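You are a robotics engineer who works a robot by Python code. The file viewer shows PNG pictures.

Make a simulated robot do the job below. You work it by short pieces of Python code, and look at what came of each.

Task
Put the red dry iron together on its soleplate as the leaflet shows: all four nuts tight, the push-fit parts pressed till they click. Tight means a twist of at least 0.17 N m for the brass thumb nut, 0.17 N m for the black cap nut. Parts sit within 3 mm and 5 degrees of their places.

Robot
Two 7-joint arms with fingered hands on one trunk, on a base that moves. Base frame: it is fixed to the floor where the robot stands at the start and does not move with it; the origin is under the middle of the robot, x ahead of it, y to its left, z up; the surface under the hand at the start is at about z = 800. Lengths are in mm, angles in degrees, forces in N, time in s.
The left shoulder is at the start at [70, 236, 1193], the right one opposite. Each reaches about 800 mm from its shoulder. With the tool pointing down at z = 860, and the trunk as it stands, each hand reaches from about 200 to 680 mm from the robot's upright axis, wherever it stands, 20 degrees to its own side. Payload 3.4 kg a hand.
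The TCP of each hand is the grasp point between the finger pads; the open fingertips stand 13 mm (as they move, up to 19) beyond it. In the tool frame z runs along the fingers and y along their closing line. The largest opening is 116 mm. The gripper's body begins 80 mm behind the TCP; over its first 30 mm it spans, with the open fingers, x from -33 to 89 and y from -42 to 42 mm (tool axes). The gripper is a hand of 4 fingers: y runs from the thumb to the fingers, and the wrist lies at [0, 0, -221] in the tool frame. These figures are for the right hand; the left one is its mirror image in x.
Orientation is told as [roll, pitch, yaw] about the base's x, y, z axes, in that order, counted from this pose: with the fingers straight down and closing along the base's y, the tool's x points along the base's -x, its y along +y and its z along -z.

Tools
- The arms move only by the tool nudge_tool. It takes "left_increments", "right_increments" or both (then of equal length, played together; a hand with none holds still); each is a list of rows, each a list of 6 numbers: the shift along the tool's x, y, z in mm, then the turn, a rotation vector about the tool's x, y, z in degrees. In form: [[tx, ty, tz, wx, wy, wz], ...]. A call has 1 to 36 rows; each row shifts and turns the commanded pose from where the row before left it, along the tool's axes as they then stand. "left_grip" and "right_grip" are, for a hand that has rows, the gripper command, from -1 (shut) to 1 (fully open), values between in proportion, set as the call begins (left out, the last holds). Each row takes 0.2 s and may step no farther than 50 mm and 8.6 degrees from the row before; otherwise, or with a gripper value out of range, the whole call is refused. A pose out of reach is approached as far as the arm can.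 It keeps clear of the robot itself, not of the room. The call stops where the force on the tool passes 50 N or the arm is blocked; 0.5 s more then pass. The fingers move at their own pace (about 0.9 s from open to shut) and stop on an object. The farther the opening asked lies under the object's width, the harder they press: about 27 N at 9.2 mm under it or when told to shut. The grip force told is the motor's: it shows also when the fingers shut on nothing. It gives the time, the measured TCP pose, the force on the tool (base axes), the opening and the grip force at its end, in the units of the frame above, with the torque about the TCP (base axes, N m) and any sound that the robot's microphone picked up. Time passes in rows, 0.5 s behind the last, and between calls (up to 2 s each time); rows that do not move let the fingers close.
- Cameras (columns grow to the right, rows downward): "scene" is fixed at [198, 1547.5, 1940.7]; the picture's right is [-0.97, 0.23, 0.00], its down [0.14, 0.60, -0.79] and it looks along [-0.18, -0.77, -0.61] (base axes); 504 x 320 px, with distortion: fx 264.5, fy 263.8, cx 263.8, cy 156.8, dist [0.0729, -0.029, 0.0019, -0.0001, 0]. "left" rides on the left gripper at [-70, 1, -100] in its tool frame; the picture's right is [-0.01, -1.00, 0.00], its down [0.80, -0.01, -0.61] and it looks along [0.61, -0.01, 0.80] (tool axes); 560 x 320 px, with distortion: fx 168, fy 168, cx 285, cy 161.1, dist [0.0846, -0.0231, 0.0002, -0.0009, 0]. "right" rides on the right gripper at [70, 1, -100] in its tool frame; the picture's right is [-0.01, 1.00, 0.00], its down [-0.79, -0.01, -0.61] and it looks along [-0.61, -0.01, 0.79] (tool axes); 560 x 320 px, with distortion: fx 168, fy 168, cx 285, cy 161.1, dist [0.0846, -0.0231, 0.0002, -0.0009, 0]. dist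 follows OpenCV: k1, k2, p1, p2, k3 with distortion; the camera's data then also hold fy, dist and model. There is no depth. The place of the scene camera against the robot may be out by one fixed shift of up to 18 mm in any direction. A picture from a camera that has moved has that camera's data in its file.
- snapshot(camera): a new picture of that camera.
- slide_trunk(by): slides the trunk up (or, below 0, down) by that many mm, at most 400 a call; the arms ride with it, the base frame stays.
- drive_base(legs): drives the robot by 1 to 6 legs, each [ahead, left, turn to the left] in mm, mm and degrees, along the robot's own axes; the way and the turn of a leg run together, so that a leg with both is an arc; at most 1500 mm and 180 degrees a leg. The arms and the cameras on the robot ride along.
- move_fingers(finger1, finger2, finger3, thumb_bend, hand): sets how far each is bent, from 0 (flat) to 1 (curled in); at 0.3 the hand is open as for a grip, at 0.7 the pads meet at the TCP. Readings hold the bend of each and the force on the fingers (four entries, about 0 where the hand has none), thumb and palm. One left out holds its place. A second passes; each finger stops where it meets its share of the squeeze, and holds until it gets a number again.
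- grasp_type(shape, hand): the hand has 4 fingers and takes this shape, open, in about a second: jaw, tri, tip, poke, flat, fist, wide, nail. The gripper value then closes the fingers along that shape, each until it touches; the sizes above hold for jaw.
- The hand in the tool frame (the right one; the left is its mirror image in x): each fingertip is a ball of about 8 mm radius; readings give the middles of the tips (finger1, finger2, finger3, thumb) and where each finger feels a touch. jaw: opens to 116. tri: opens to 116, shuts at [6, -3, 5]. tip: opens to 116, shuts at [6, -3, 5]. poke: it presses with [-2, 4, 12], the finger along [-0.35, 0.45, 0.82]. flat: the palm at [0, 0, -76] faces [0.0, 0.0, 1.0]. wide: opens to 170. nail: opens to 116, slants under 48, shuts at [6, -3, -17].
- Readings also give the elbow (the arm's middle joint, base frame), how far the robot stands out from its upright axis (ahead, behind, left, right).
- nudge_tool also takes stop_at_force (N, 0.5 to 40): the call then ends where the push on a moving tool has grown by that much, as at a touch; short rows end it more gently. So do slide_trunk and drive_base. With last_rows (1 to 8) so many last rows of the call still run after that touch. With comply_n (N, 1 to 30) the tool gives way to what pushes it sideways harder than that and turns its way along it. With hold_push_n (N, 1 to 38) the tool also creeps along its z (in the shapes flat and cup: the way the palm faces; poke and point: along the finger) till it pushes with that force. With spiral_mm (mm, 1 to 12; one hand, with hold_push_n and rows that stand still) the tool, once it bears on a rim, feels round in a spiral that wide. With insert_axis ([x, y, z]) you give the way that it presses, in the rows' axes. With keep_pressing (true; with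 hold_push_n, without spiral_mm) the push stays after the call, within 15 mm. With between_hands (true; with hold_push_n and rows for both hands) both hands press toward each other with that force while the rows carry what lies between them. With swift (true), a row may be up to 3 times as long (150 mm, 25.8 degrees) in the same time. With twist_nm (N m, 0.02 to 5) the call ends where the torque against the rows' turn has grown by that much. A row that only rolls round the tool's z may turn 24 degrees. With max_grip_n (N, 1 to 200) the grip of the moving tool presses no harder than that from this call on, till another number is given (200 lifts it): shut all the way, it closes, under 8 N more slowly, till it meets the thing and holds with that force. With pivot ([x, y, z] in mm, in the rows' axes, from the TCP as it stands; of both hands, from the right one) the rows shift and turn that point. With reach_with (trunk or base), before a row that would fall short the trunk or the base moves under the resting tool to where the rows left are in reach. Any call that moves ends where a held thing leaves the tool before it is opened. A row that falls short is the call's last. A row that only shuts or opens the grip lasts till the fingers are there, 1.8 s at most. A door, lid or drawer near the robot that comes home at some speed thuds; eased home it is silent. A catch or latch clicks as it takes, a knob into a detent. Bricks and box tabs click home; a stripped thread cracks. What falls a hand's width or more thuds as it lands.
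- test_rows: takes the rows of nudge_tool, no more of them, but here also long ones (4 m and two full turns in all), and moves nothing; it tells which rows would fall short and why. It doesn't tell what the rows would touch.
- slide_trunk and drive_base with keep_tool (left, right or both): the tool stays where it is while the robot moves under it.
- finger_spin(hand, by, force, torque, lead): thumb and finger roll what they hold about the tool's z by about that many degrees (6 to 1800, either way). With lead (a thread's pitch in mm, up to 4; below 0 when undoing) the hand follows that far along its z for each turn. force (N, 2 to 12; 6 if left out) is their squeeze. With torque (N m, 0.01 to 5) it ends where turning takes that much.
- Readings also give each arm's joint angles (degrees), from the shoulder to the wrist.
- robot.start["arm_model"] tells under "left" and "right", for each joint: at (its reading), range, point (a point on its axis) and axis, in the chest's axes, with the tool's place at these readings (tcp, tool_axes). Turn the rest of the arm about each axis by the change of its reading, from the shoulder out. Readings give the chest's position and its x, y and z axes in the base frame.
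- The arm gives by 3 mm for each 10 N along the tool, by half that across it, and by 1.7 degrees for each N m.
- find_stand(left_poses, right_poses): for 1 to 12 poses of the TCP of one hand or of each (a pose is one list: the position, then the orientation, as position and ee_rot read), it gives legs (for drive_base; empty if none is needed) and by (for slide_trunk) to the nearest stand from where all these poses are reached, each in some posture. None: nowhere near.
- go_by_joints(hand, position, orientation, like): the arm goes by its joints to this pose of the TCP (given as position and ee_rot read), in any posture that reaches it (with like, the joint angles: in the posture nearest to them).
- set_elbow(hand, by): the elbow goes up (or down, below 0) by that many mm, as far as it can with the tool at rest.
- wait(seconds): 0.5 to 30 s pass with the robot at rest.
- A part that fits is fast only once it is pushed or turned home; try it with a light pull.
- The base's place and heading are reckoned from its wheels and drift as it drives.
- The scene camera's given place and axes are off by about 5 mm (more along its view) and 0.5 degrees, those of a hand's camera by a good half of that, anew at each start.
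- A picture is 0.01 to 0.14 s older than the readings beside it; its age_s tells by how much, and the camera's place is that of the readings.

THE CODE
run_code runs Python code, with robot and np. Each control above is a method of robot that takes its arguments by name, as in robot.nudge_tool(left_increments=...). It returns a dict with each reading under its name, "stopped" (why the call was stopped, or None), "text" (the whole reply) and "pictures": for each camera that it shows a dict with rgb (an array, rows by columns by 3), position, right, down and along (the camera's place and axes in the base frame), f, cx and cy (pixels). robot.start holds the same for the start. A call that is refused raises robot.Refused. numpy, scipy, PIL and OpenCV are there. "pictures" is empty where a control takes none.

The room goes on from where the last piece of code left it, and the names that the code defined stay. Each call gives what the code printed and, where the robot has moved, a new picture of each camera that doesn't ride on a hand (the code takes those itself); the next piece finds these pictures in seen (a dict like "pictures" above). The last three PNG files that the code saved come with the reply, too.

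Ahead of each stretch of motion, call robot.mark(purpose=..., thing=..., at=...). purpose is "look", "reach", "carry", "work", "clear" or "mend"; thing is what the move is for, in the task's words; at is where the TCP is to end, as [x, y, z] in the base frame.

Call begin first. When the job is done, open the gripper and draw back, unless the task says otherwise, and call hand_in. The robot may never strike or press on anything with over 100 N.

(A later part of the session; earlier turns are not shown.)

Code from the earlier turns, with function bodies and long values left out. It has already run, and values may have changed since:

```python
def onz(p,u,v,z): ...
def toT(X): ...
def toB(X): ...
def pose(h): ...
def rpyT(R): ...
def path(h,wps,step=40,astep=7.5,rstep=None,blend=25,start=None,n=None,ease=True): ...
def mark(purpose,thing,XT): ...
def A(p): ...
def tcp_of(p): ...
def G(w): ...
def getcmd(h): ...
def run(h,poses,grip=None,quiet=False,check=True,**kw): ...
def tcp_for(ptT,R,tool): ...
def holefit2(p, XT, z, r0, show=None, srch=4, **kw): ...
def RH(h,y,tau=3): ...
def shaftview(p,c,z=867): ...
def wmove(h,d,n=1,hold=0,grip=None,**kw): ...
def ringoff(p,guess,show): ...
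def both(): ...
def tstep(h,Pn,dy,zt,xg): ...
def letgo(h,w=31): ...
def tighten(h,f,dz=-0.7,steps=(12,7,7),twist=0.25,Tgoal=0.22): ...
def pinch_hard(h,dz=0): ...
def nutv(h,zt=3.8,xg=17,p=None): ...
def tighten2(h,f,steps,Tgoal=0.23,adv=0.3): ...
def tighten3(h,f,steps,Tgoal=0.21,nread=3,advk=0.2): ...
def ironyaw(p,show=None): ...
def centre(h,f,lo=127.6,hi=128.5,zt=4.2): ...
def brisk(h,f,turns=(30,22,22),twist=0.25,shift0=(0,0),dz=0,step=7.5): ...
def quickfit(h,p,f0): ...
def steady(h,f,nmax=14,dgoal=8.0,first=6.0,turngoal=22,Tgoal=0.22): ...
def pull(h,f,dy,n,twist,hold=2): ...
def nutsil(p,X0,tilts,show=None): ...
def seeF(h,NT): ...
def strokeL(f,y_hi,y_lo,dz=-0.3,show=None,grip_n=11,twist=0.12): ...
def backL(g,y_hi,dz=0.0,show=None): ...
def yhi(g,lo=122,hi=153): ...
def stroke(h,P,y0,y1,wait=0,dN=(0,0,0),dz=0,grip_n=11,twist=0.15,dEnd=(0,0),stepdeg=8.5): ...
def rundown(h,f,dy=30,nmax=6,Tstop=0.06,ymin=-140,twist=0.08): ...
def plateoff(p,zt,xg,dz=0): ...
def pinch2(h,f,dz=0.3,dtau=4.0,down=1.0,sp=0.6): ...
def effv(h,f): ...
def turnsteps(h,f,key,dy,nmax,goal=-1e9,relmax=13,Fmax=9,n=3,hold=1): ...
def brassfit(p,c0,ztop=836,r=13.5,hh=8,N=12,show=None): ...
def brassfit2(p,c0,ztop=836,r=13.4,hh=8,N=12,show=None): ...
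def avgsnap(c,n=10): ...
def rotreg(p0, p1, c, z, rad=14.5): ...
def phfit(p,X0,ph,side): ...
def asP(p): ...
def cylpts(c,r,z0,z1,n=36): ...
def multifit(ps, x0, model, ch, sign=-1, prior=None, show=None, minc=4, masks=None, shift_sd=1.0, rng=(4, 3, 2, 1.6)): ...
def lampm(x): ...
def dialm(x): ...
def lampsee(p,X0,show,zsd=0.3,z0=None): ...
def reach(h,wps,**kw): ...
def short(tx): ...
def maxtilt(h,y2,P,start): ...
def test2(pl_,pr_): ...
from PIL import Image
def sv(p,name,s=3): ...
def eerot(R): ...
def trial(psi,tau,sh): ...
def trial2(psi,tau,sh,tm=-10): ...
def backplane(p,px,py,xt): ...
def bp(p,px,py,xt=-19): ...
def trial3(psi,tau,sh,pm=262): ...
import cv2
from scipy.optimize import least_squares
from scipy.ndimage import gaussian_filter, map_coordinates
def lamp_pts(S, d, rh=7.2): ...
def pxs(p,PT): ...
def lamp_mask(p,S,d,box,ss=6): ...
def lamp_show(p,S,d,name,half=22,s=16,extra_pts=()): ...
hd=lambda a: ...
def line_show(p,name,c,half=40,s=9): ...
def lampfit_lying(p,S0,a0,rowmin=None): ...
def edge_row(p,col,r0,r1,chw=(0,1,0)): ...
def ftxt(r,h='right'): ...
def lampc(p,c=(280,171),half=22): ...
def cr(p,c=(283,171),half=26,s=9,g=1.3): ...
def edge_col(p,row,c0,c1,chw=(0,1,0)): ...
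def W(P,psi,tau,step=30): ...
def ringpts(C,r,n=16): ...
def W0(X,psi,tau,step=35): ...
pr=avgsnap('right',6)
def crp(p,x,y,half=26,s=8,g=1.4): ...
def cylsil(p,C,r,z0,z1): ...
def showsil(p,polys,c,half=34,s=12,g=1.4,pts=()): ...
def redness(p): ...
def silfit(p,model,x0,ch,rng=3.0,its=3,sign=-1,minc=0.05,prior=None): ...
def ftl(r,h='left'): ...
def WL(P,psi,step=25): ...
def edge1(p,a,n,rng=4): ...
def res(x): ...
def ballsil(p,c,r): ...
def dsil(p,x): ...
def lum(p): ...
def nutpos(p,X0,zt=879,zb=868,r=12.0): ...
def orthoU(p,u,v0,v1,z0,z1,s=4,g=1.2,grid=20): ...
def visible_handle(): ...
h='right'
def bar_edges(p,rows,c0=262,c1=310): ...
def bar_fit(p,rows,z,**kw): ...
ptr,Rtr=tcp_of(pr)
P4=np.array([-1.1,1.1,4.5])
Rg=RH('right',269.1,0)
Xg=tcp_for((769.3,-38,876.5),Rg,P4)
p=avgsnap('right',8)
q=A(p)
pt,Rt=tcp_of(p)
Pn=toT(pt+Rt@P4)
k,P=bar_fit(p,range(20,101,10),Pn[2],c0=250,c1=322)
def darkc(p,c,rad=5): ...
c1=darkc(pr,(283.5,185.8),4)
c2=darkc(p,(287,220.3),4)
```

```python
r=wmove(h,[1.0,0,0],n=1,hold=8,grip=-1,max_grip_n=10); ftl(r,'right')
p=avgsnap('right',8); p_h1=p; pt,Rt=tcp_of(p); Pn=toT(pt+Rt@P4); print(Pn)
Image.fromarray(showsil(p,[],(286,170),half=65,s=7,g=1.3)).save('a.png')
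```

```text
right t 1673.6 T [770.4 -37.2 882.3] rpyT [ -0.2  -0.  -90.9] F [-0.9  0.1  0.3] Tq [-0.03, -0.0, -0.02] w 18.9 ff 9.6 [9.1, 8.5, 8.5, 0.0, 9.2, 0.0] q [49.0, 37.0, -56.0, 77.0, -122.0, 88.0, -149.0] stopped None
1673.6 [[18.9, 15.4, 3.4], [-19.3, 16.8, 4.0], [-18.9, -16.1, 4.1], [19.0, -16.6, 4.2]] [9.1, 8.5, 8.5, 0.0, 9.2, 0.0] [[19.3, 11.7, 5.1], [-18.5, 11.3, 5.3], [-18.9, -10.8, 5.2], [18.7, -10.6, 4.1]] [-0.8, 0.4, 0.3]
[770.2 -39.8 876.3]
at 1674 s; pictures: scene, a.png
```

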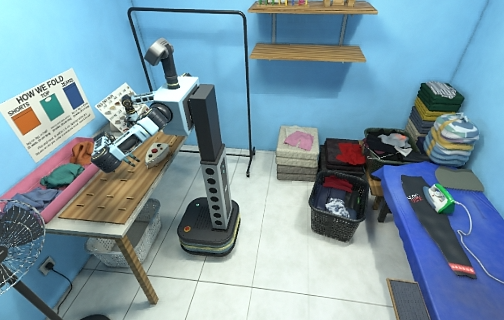

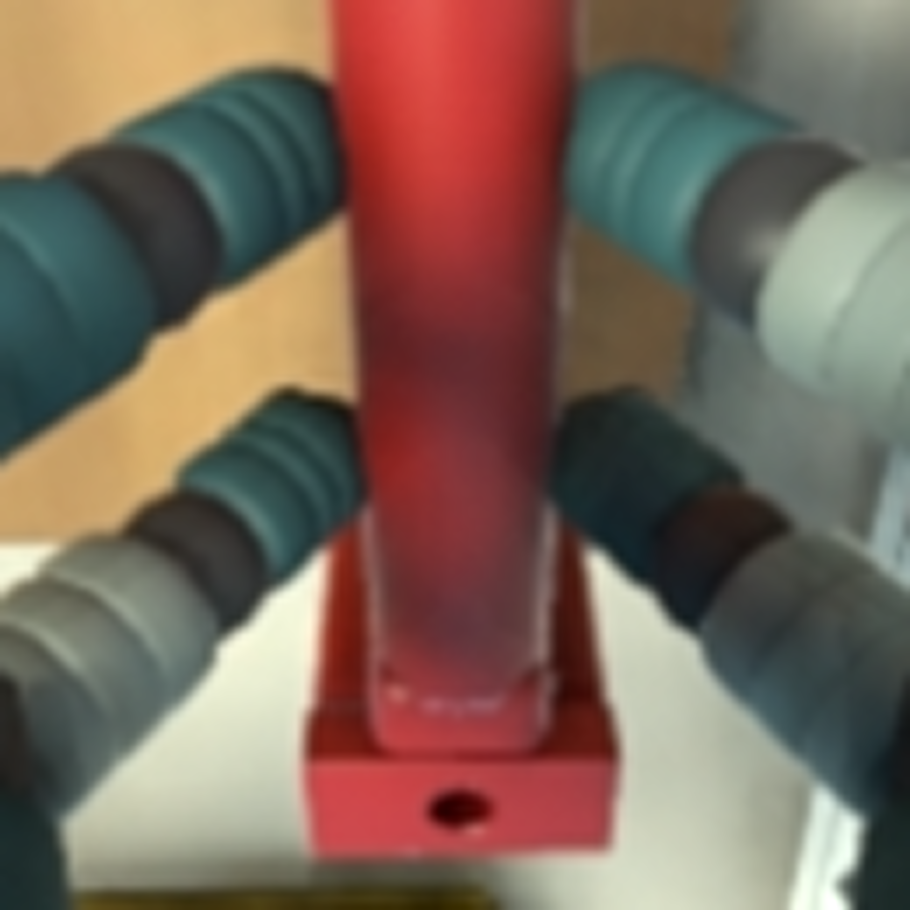

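```python
X0=toT(getcmd(h)[0]); mark('carry','red handle',(533,180,950))
r=wmove(h,[0,0,16],n=8,stop_at_force=6); ftl(r,'right')
r=wmove(h,[0,0,22],n=3,hold=2); ftl(r,'right'); print(r.get('right_mean force'),r['right_torque'])
p=avgsnap('right',8); p_h2=p; pl=avgsnap('left',8)
Image.fromarray(np.hstack([showsil(p_h1,[],(286,170),half=65,s=7,g=1.3),showsil(p,[],(286,170),half=65,s=7,g=1.3)])).save('a.png')
Image.fromarray(showsil(pl,[],(490,175),half=65,s=7,g=1.2)).save('b.png')
```

```text
right t 1675.8 T [770.4 -37.5 896.7] rpyT [ -0.2  -0.  -90.9] F [ 0.1 -1.1 -0.8] Tq [0.03, -0.01, 0.02] w 18.9 ff 9.5 [9.1, 8.5, 8.4, 0.0, 9.3, 0.0] q [50.0, 38.0, -56.0, 79.0, -121.0, 90.0, -148.0] stopped None
1675.8 [[18.9, 15.4, 3.4], [-19.3, 16.8, 4.0], [-18.9, -16.1, 4.1], [19.0, -16.6, 4.2]] [9.1, 8.5, 8.4, 0.0, 9.3, 0.0] [[19.1, 10.8, 4.3], [-18.9, 11.9, 5.1], [-18.7, -12.0, 5.3], [19.7, -11.3, 3.5]] [-0.3, -1.1, -0.8]
right t 1677.0 T [769.2 -37.2 917.5] rpyT [ -0.2   0.1 -90.9] F [ 0.6  0.3 -1.5] Tq [-0.01, 0.05, -0.01] w 18.9 ff 9.7 [9.2, 8.3, 8.3, 0.0, 9.2, 0.1] q [52.0, 39.0, -55.0, 81.0, -120.0, 93.0, -147.0] stopped None
1677.0 [[18.9, 15.4, 3.4], [-19.3, 16.8, 4.0], [-18.9, -16.1, 4.1], [19.0, -16.6, 4.2]] [9.2, 8.3, 8.3, 0.0, 9.2, 0.1] [[18.3, 10.7, 5.4], [-18.6, 11.8, 4.7], [-19.1, -10.8, 5.0], [18.8, -11.1, 3.8]] [0.7, 0.1, -1.5]
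[-0.46, 0.18, 0.06] [0.01, 0.05, -0.01]
at 1677 s; pictures: scene, a.png, b.png
```

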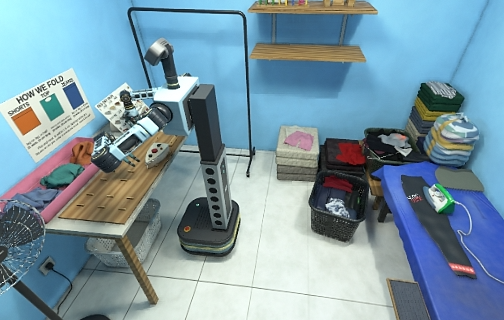

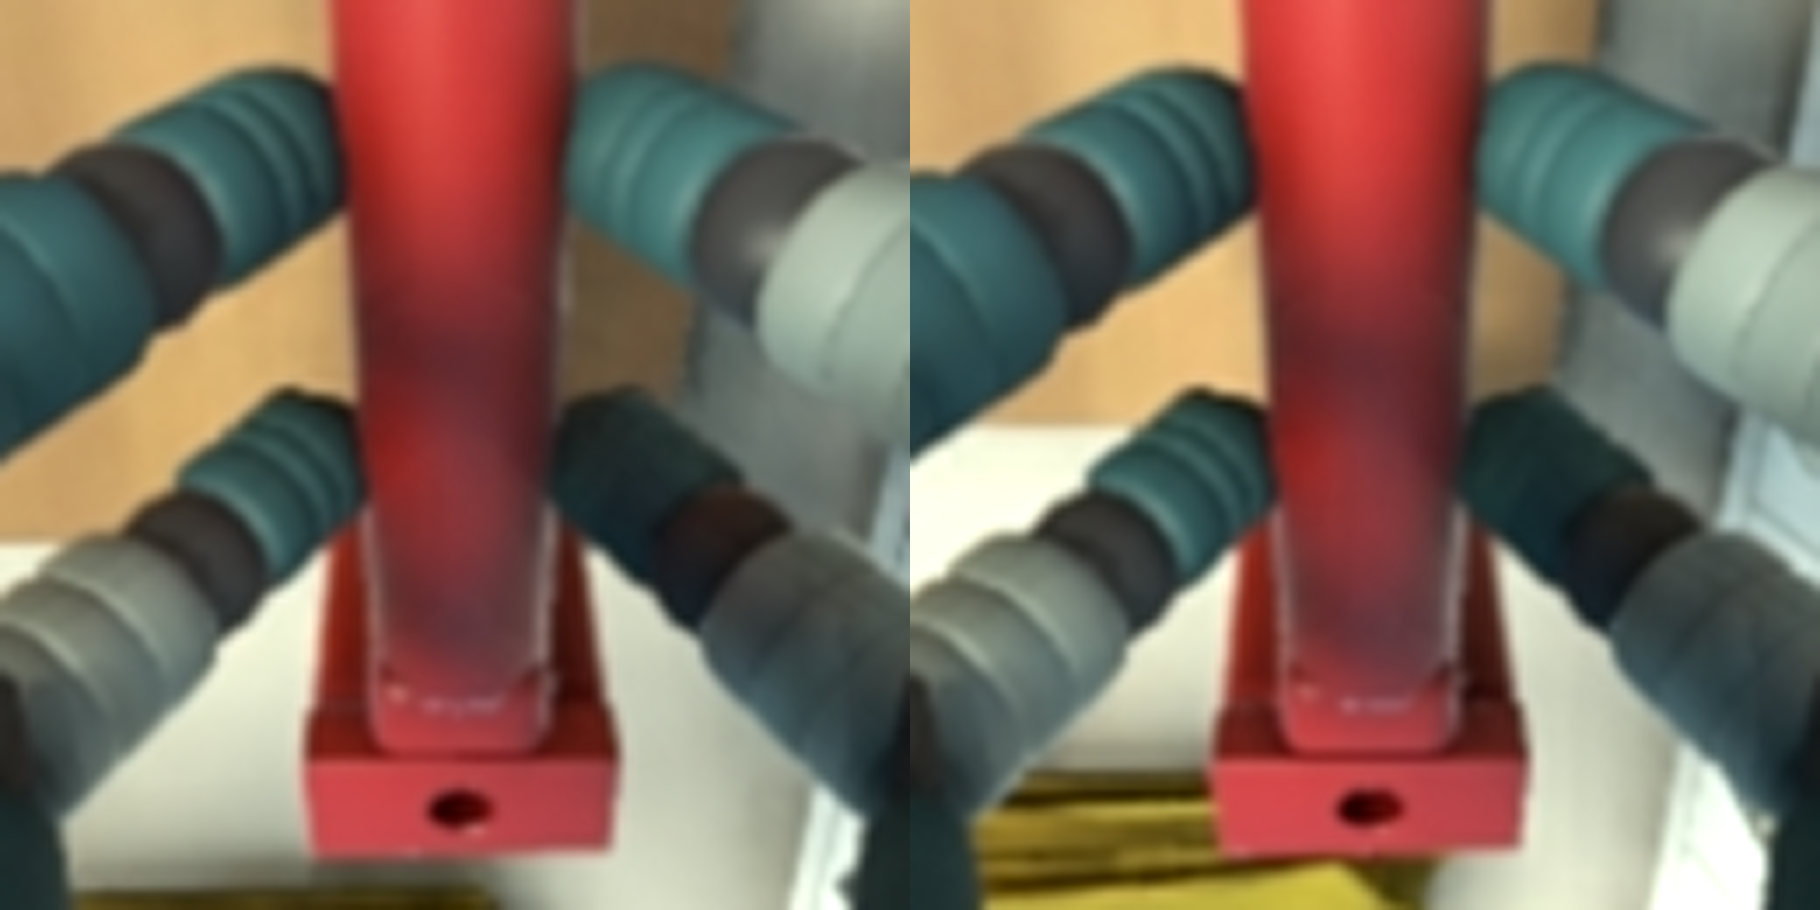

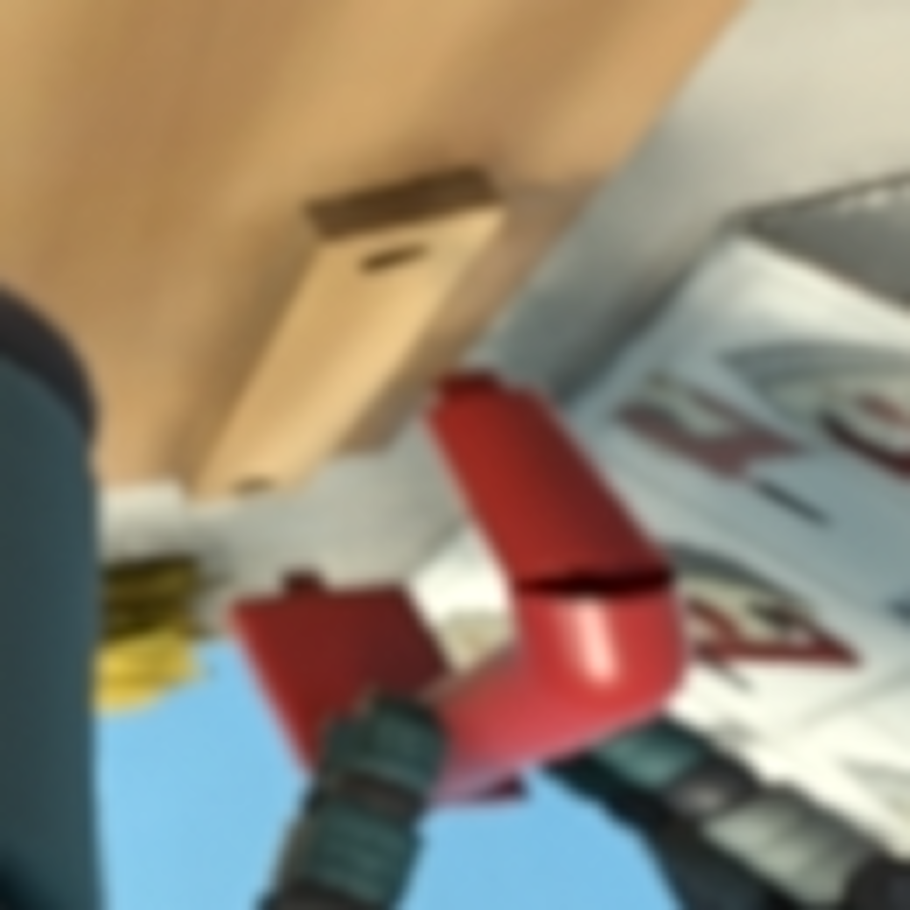

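```python
pc,Rc=getcmd(h)
r=run(h,path(h,[(np.array([700,25,955.]),Rc,20)],n=7)); ftl(r,'right')
p=avgsnap('right',8); p_h3=p; sv(p,'r.png'); sv(p_h1,'r1.png')
```

```text
right t 1678.9 T [699.7  22.4 953.9] rpyT [ -0.1   0.  -90.9] F [-0.4  0.7 -1. ] Tq [0.01, -0.01, 0.01] w 18.9 ff 9.8 [8.9, 8.9, 9.1, 0.0, 8.6, 0.1] q [48.0, 42.0, -54.0, 104.0, -119.0, 101.0, -130.0] stopped None
1678.9 [[18.9, 15.4, 3.4], [-19.3, 16.8, 4.0], [-18.9, -16.1, 4.1], [19.0, -16.6, 4.2]] [8.9, 8.9, 9.1, 0.0, 8.6, 0.1] [[19.6, 11.0, 5.0], [-18.8, 11.1, 4.7], [-19.3, -10.2, 6.2], [18.7, -10.6, 4.7]] [-0.1, 0.8, -1.0]
at 1679 s; pictures: scene, r.png, r1.png
```

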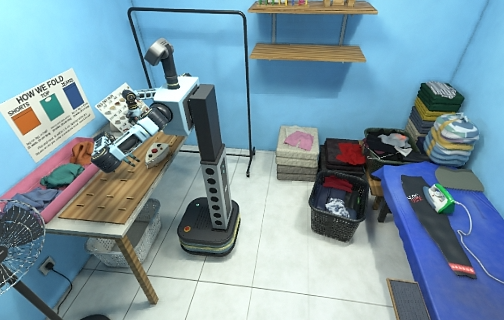

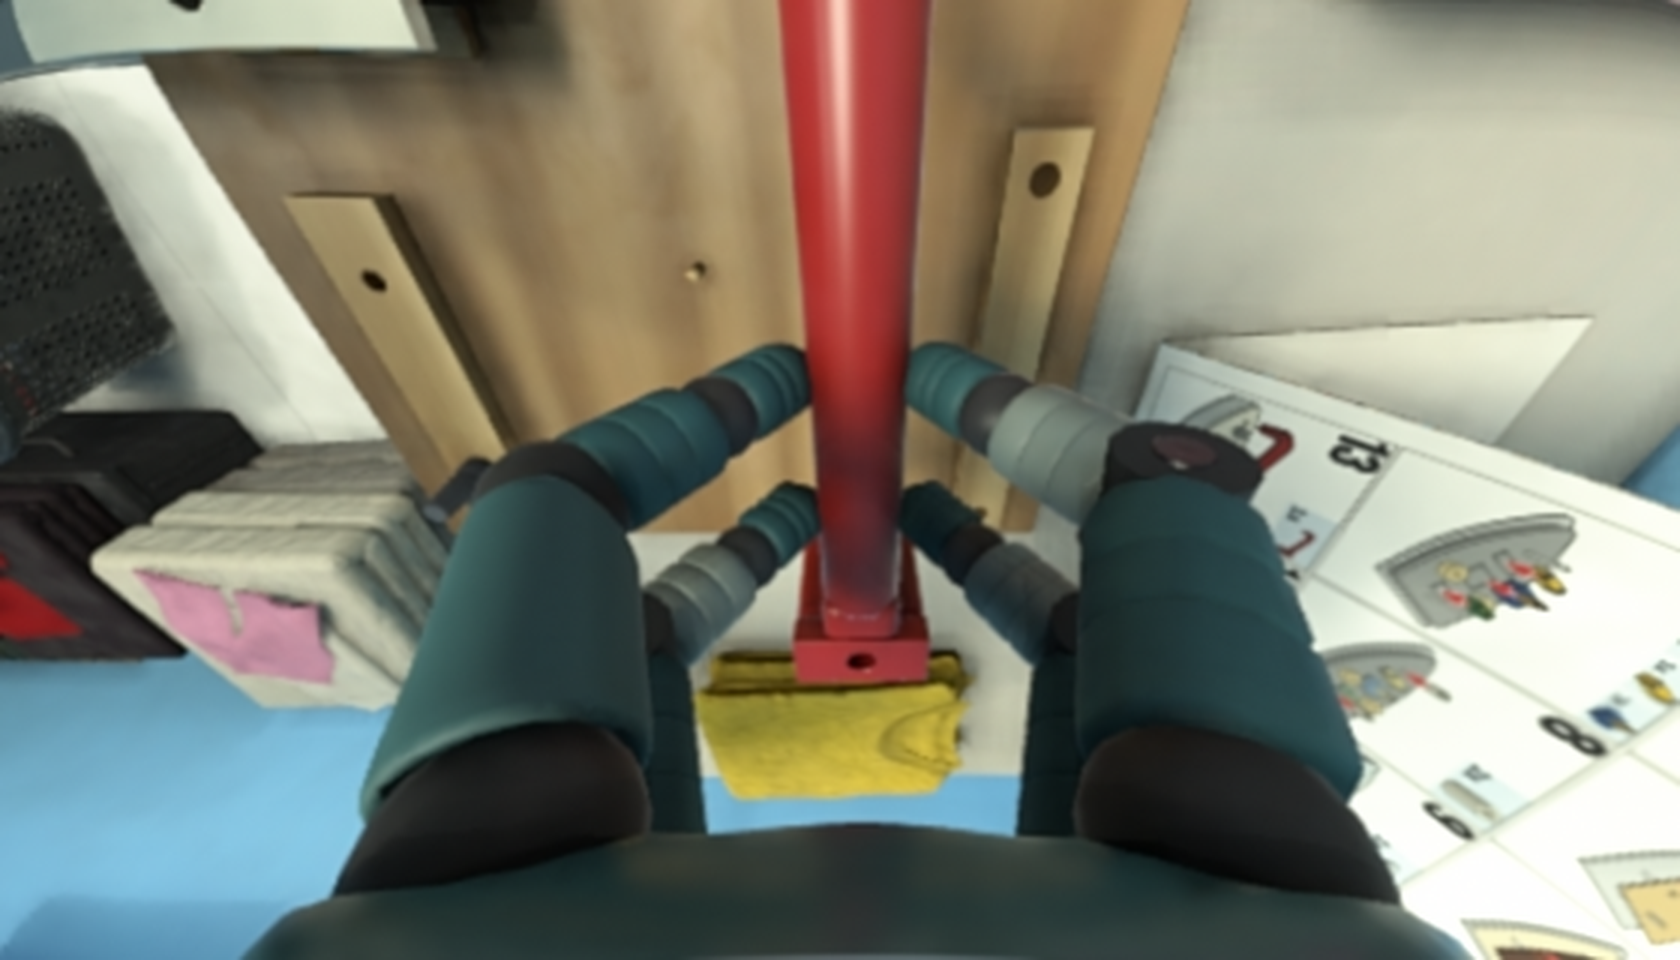

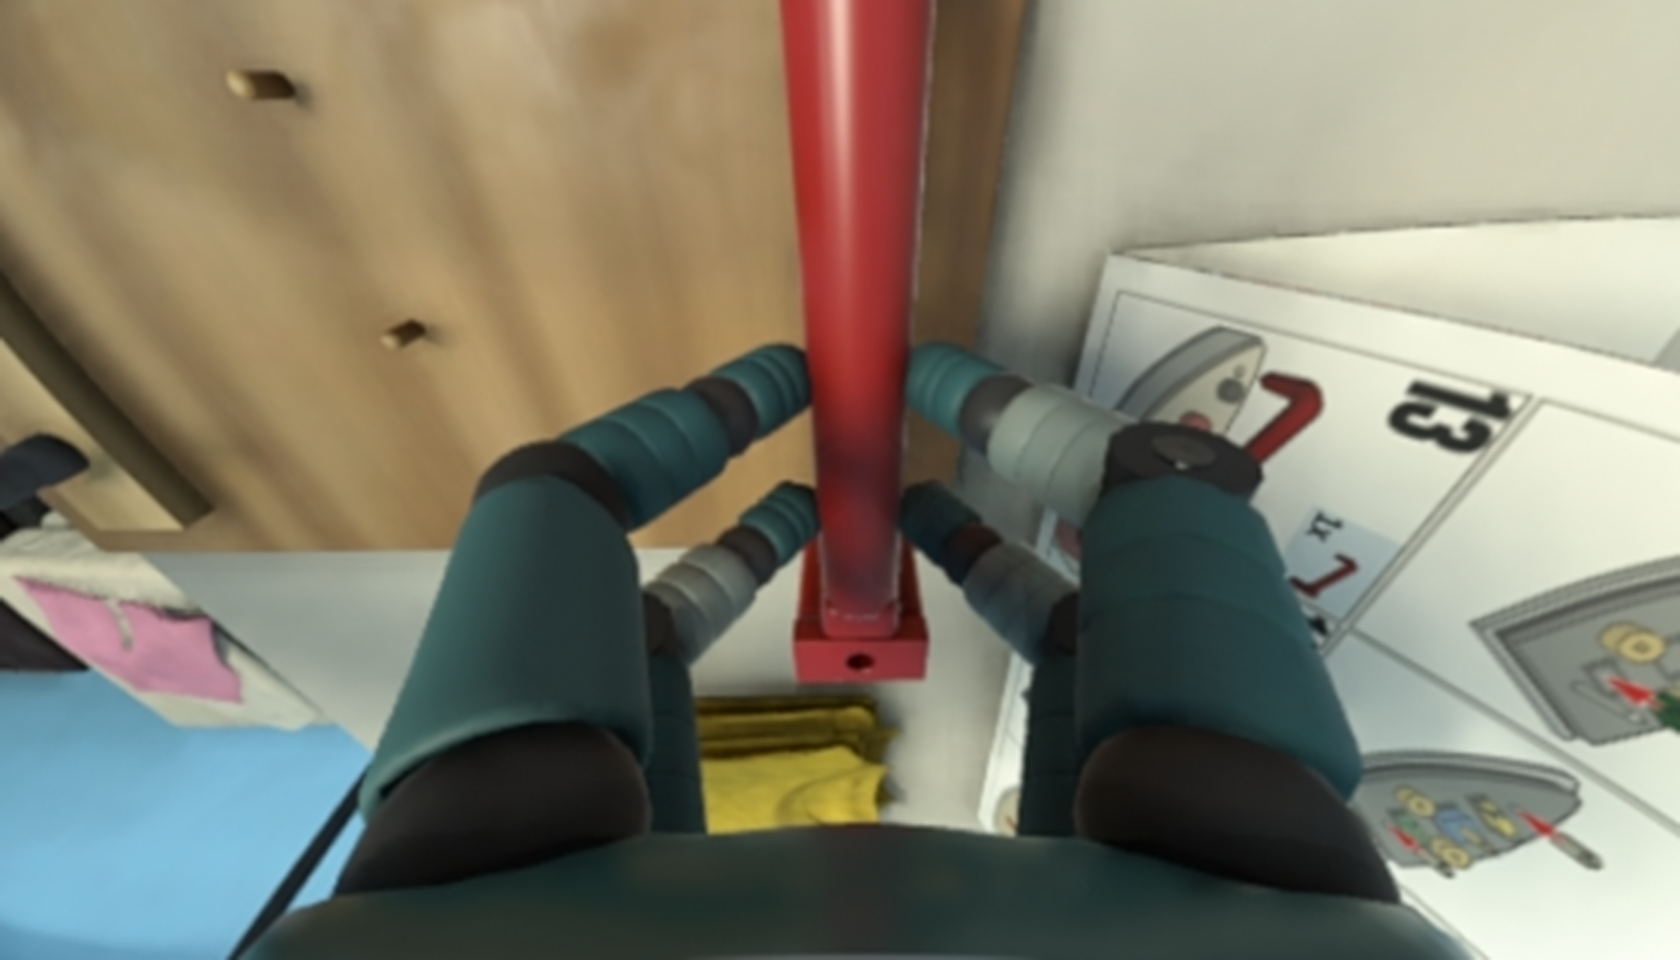

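```python
q3,q1=A(p_h3),A(p_h1)
def P3(q,a,b,z): return toT(onz(q,a/3-.333,b/3-.333,z))
fh=holefit2(p_h3,P3(q3,1045,179,824.5),824.5,5.6); print('front strip hole',fh)
print('rear hole right edge',P3(q3,986,513,824.5),'strip edges near rear',P3(q3,1003,505,824.5),P3(q3,957,480,824.5), 'strip end',P3(q3,1015,128,824.5),P3(q3,1094,127,824.5))
for nm,a,b,z in (('pin top',(692,272),(238,82),822),('pin base',(702,268),(283,87),812),('leaflet corner',(1164,340),(1110,253),800),('board far edge',(680,532),(670,549),812),('board +u edge',(1160,100),(1008,100),812)):
    print(nm,P3(q3,*a,z),P3(q1,*b,z))
print('TCP1',toT(tcp_of(p_h1)[0]),'TCP3',toT(tcp_of(p_h3)[0]))
Image.fromarray(np.hstack([showsil(p_h3,[],(231,90),half=12,s=24),showsil(p_h1,[],(87,28),half=18,s=16),showsil(p_h3,[],(325,170),half=16,s=18)])).save('a.png')
```

```text
front strip hole [769.7  59.3   5.6]
rear hole right edge [ 770.9 -106.9  824.5] strip edges near rear [ 779.9 -100.9  824.5] [751.7 -82.2 824.5] strip end [755.9  75.4 824.5] [783.8  74.5 824.5]
pin top [627.6  29.5 822. ] [627.5  29.3 822. ]
pin base [629.3  28.5 812. ] [628.7  28.2 812. ]
leaflet corner [851.1 -15.  800. ] [851.1 -15.8 800. ]
board far edge [ 581.7 -129.4  812. ] [ 682.5 -133.5  812. ]
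board +u edge [809.9  80.4 812. ] [809.3  24.  812. ]
TCP1 [769.2 -38.7 880.8] TCP3 [697.7  22.2 954.3]
at 1679 s; pictures: a.png
```

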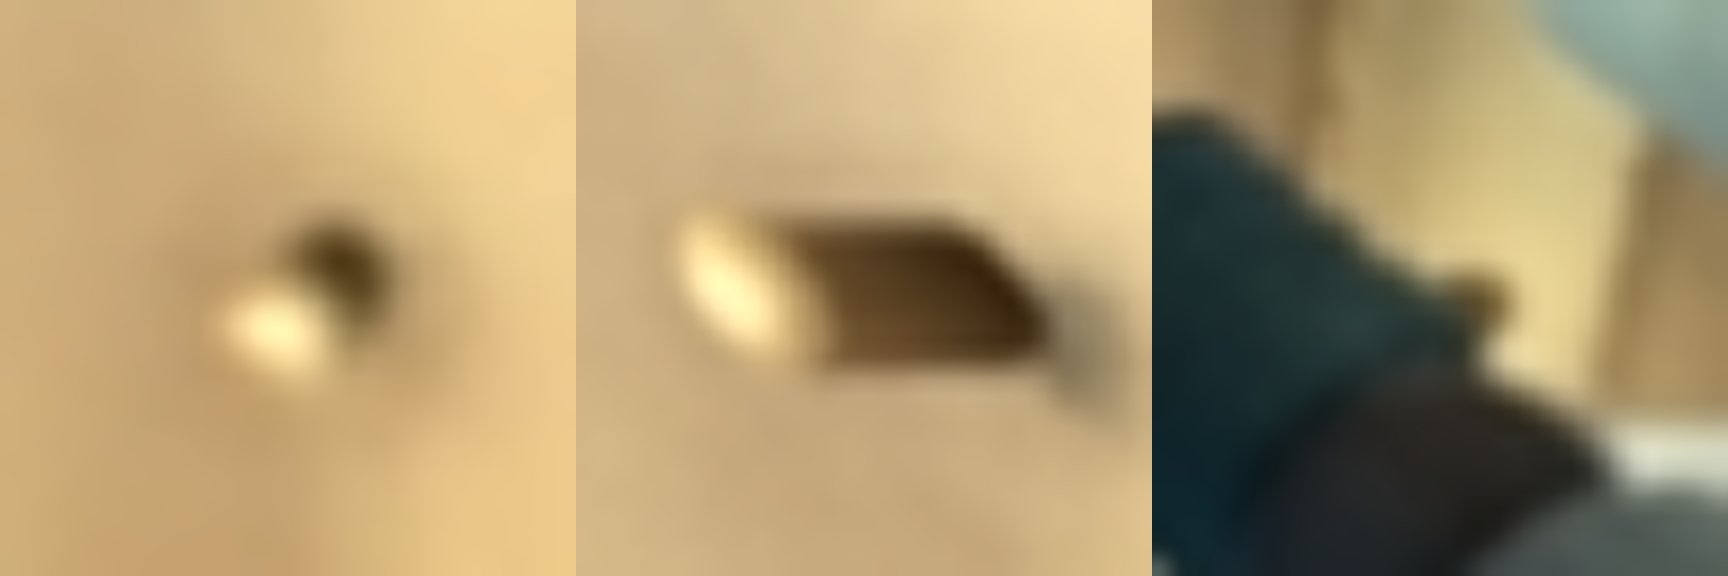

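```python
pt1,Rt1=tcp_of(p_h1)
FP=Rt1.T@(toB(np.array([769.4,58.9,824.5]))-pt1); print('front foot in tool',FP)
k,P=bar_fit(p_h3,range(12,101,8),toT(tcp_of(p_h3)[0])[2]-6.3,c0=250,c1=322)
pt3,Rt3=tcp_of(p_h3); zb3=toT(pt3)[2]-6.3
print([ (Rt3.T@(toB(np.array([a,b,zb3]))-pt3)).round(1) for a,b,_ in P[[0,5,-1]]])
hc=darkc(p_h3,(286.5,220),4); print('block hole',hc,Rt3.T@(onz(A(p_h3),*hc,toT(pt3)[2]+3.7)-pt3))
Rg2=RH('right',269.0,0)
Xh=tcp_for((534+26,276.5+14,899),Rg2,FP); print(Xh)
wH=[(np.array([620,125,958.]),Rg2,25),(Xh,Rg2,18)]
print(reach(h,wH+[(tcp_for((534,276.5,867),Rg2,FP),Rg2,10)]))
```

```text
front foot in tool [97.4 -1.  56.6]
[array([72.1,  0.4,  6.4]), array([57.5,  0.5,  6.4]), array([34.1,  0.3,  6.4])]
block hole [286.  219.9] [-74.2   0.5  -3.8]
[559.3 193.1 955.6]
(16, 'every row is in reach')
at 1679 s; pictures: scene
```

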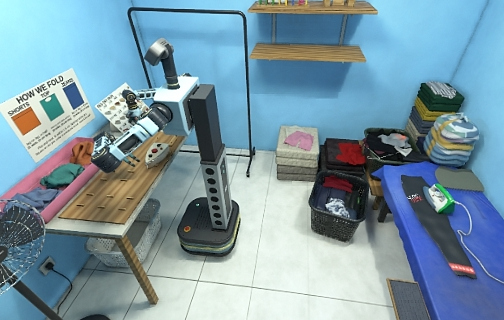

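```python
FP=np.array([97.4,0.1,56.6]); RP=np.array([-72.6,0.4,56.6])
r=run(h,path(h,wH,n=13)); ftl(r,'right')
p=avgsnap('right',8); p_h4=p; pl=avgsnap('left',8); pl4=pl; sv(p,'r.png')
Image.fromarray(showsil(pl,[],(305,185),half=55,s=9,g=1.1)).save('a.png')
```

```text
right t 1682.1 T [557.7 194.6 955.9] rpyT [ -0.2  -0.  -90.9] F [-0.1 -0.1 -1.5] Tq [-0.02, 0.02, 0.0] w 19.2 ff 9.8 [9.1, 9.5, 9.4, 0.0, 9.2, 0.1] q [59.0, 24.0, -80.0, 120.0, -116.0, 100.0, -88.0] stopped None
1682.1 [[18.9, 15.4, 3.4], [-18.8, 16.6, 3.8], [-18.9, -16.1, 4.1], [19.0, -16.6, 4.2]] [9.1, 9.5, 9.4, 0.0, 9.2, 0.1] [[18.9, 11.3, 5.1], [-19.4, 10.7, 4.2], [-18.4, -11.2, 3.9], [19.3, -11.5, 4.5]] [-0.1, -0.1, -1.5]
at 1682 s; pictures: scene, r.png, a.png
```

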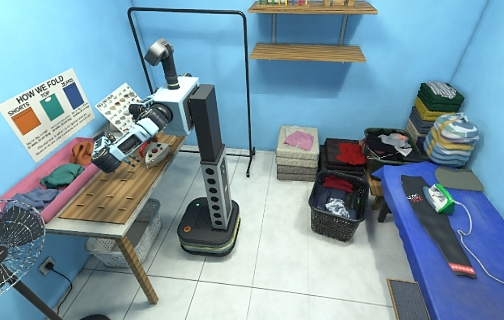

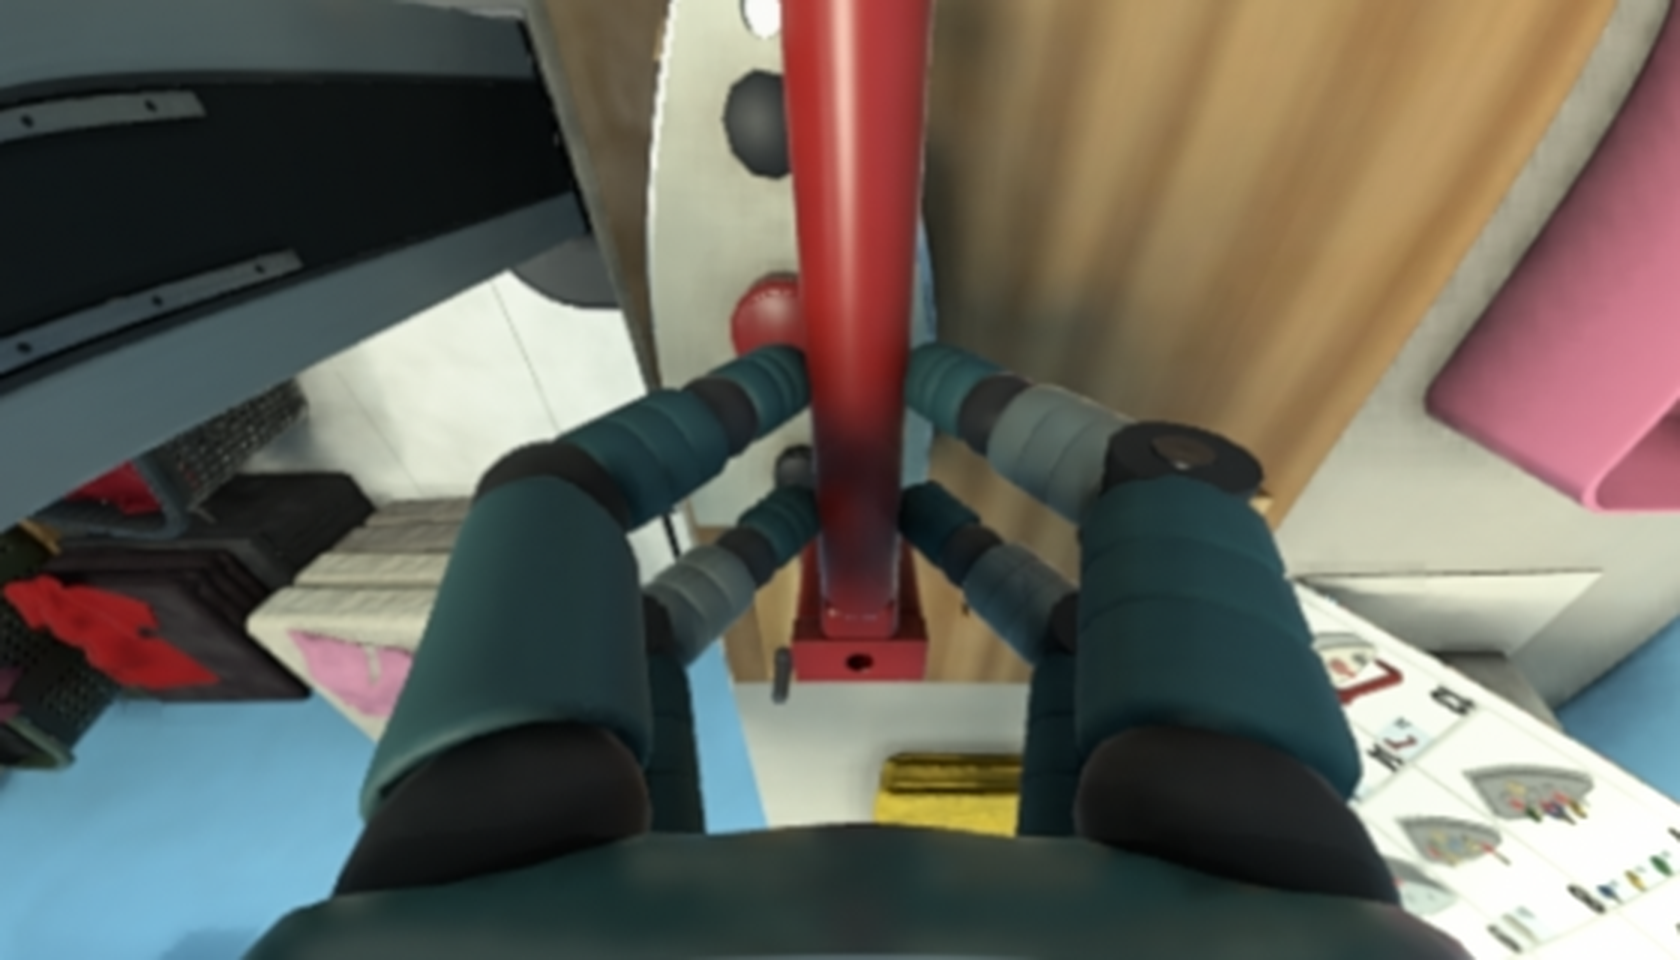

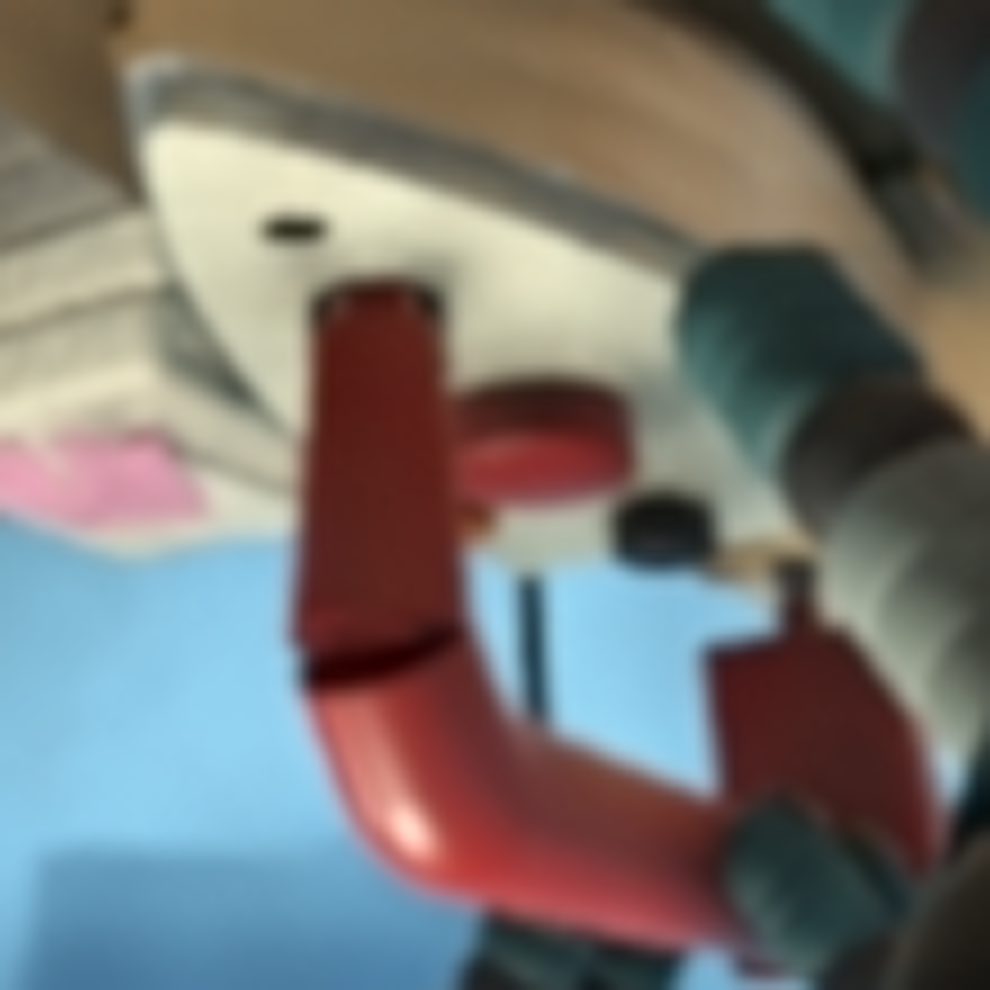

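```python
q=A(p); pt,Rt=tcp_of(p)
def fit_partial(p,model,x0,ch,keep,sign,rng=4,its=4,minc=0.01):
    x=np.array(x0,float)
    for it in range(its):
        qq=model(x); cen=qq.mean(0)
        L=np.r_[0,np.cumsum(np.linalg.norm(np.diff(np.r_[qq,qq[:1]],axis=0),axis=1))]; s_=np.linspace(0,L[-1],80,endpoint=False)
        Q=np.c_[np.interp(s_,L,np.r_[qq[:,0],qq[0,0]]),np.interp(s_,L,np.r_[qq[:,1],qq[0,1]])]
        Tn=np.roll(Q,-1,0)-np.roll(Q,1,0); N=np.c_[Tn[:,1],-Tn[:,0]]; N/=np.linalg.norm(N,axis=1)[:,None]; N*=np.sign(np.sum(N*(Q-cen),1))[:,None]
        t=np.arange(-rng,rng+.01,0.25); E=[]
        for a,n in zip(Q,N):
            if not keep(a): continue
            v=map_coordinates(ch,[a[1]+t*n[1],a[0]+t*n[0]],order=1,mode='nearest'); g=np.gradient(gaussian_filter(v,2),0.25); g=np.abs(g) if sign==0 else sign*g; k=np.argmax(g)
            if 0<k<len(t)-1 and g[k]>minc: E.append(a+t[k]*n)
        E=np.array(E)
        res=lambda x: np.array([cv2.pointPolygonTest(model(x).astype(np.float32),(float(e[0]),float(e[1])),True) for e in E])
        x=least_squares(res,x,loss='soft_l1',f_scale=0.4,jac=lambda x:np.array([(res(x+d)-res(x-d))/0.2 for d in np.eye(len(x))*0.1]).T).x
    return x,E
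ims=[]
m=lambda x:cylsil(q,x,11.6,868,879); xn,E=fit_partial(p,m,P3(q,772,123,879)[:2],lum(p),lambda a:a[0]<259,1); print('front nut',xn); ims.append(showsil(p,[m(xn)],(258,41),half=24,s=10,g=1.1,pts=E))
m=lambda x:cylsil(q,x,18.6,870.5,882); xd,E=fit_partial(p,m,P3(q,785,322,882)[:2],redness(p),lambda a:a[0]<262 and a[1]<114,-1); print('dial',xd); ims.append(showsil(p,[m(xd)],(260,106),half=24,s=10,g=1.1,pts=E))
m=lambda x:cylsil(q,x,11.4,868,879); xr,E=fit_partial(p,m,P3(q,800,472,877)[:2],lum(p),lambda a:a[0]<268 and a[1]<161,1,rng=3); print('rear nut',xr); ims.append(showsil(p,[m(xr)],(266,157),half=24,s=10,g=1.3,pts=E))
xh=xn+[0.4,23.8]; m=lambda x:cylsil(q,x,5.5,866.9,867); ims.append(showsil(p,[m(xh)],(255,14),half=24,s=10,g=0.9))
Image.fromarray(np.hstack(ims)).save('a.png')
print('front foot',toT(pt+Rt@FP),'rear foot',toT(pt+Rt@RP))
print('hole bottom edge',P3(q,766,38,867),'left edge',P3(q,740,8,867))
```

```text
front nut [531.2 252.1]
dial [528.9 192. ]
rear nut [528.4 130. ]
front foot [556.4 291.2 900.1] rear foot [554.  121.2 899.9]
hole bottom edge [532.2 270.3 867. ] left edge [526.2 276.1 867. ]
at 1682 s; pictures: a.png
```

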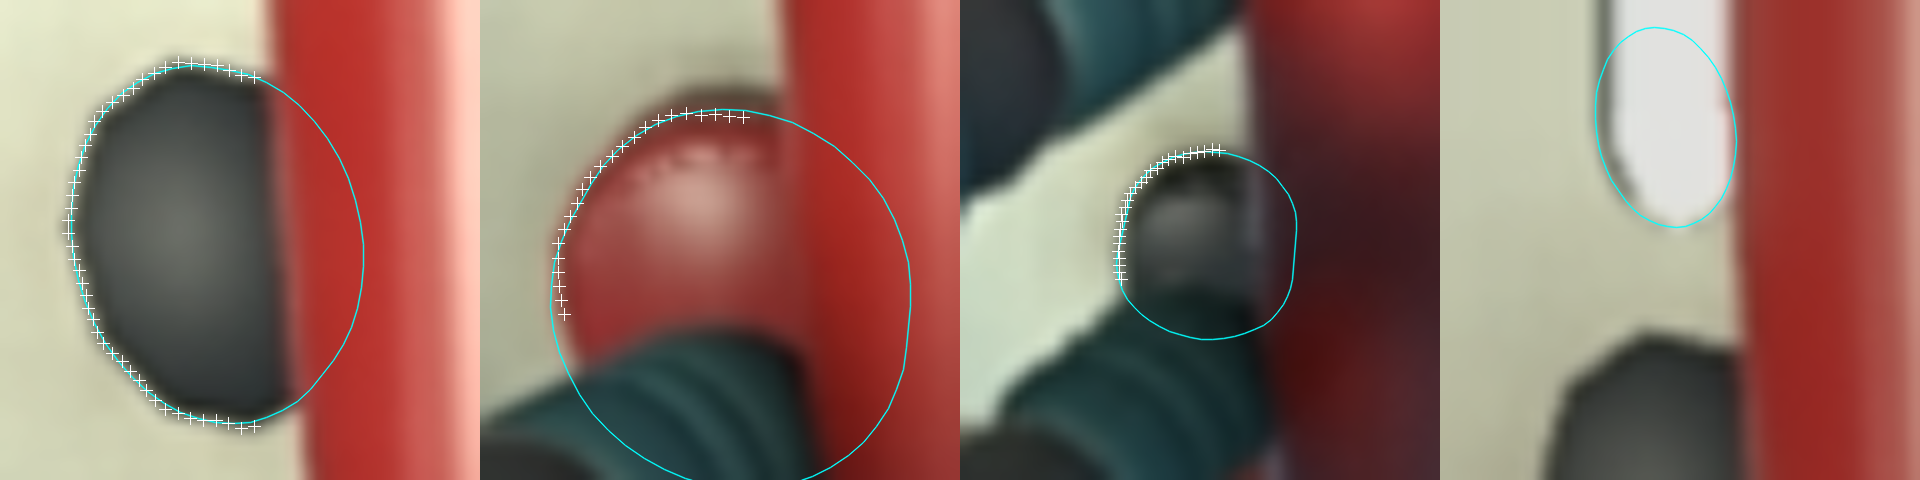

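```python
pc,Rc=getcmd(h); X0=toT(pc); print(rpyT(Rc), toT(pc+Rc@FP))
Rn=RH('right',268.8,0); print(rpyT(Rn))
d=np.array([-25.0,-15.5,0])
mark('carry','red handle',X0+d+[0,0,-32])
r=run(h,path(h,[(X0+d+[0,0,-8],Rn,7),(X0+d+[0,0,-19.5],Rn,5)],n=9,blend=5)); ftl(r,'right')
p=avgsnap('right',8); p_h5=p; pl=avgsnap('left',12); pl5=pl; sv(p,'r.png')
q=A(p); pt,Rt=tcp_of(p); print('front foot',toT(pt+Rt@FP),'rear foot',toT(pt+Rt@RP))
Image.fromarray(showsil(pl,[],(305,180),half=45,s=11,g=1.1)).save('a.png')
```

```text
[  0.   0. -91.] [561.2 290.6 899.3]
[  0.    0.  -91.2]
right t 1684.6 T [534.6 179.4 938. ] rpyT [ -0.2   0.  -91.4] F [-0.4 -0.3 -0.7] Tq [-0.02, 0.0, 0.01] w 19.2 ff 9.9 [9.2, 9.5, 9.5, 0.0, 9.3, 0.0] q [56.0, 28.0, -83.0, 125.0, -120.0, 99.0, -86.0] stopped None
1684.6 [[18.9, 15.4, 3.4], [-18.8, 16.6, 3.8], [-18.9, -16.1, 4.1], [19.0, -16.6, 4.2]] [9.2, 9.5, 9.5, 0.0, 9.3, 0.0] [[19.0, 11.0, 5.3], [-19.0, 10.8, 4.2], [-18.7, -11.9, 4.1], [18.6, -10.5, 5.1]] [-0.5, -0.1, -0.7]
front foot [535.5 275.3 880.4] rear foot [531.7 105.3 880.4]
at 1685 s; pictures: scene, r.png, a.png
```

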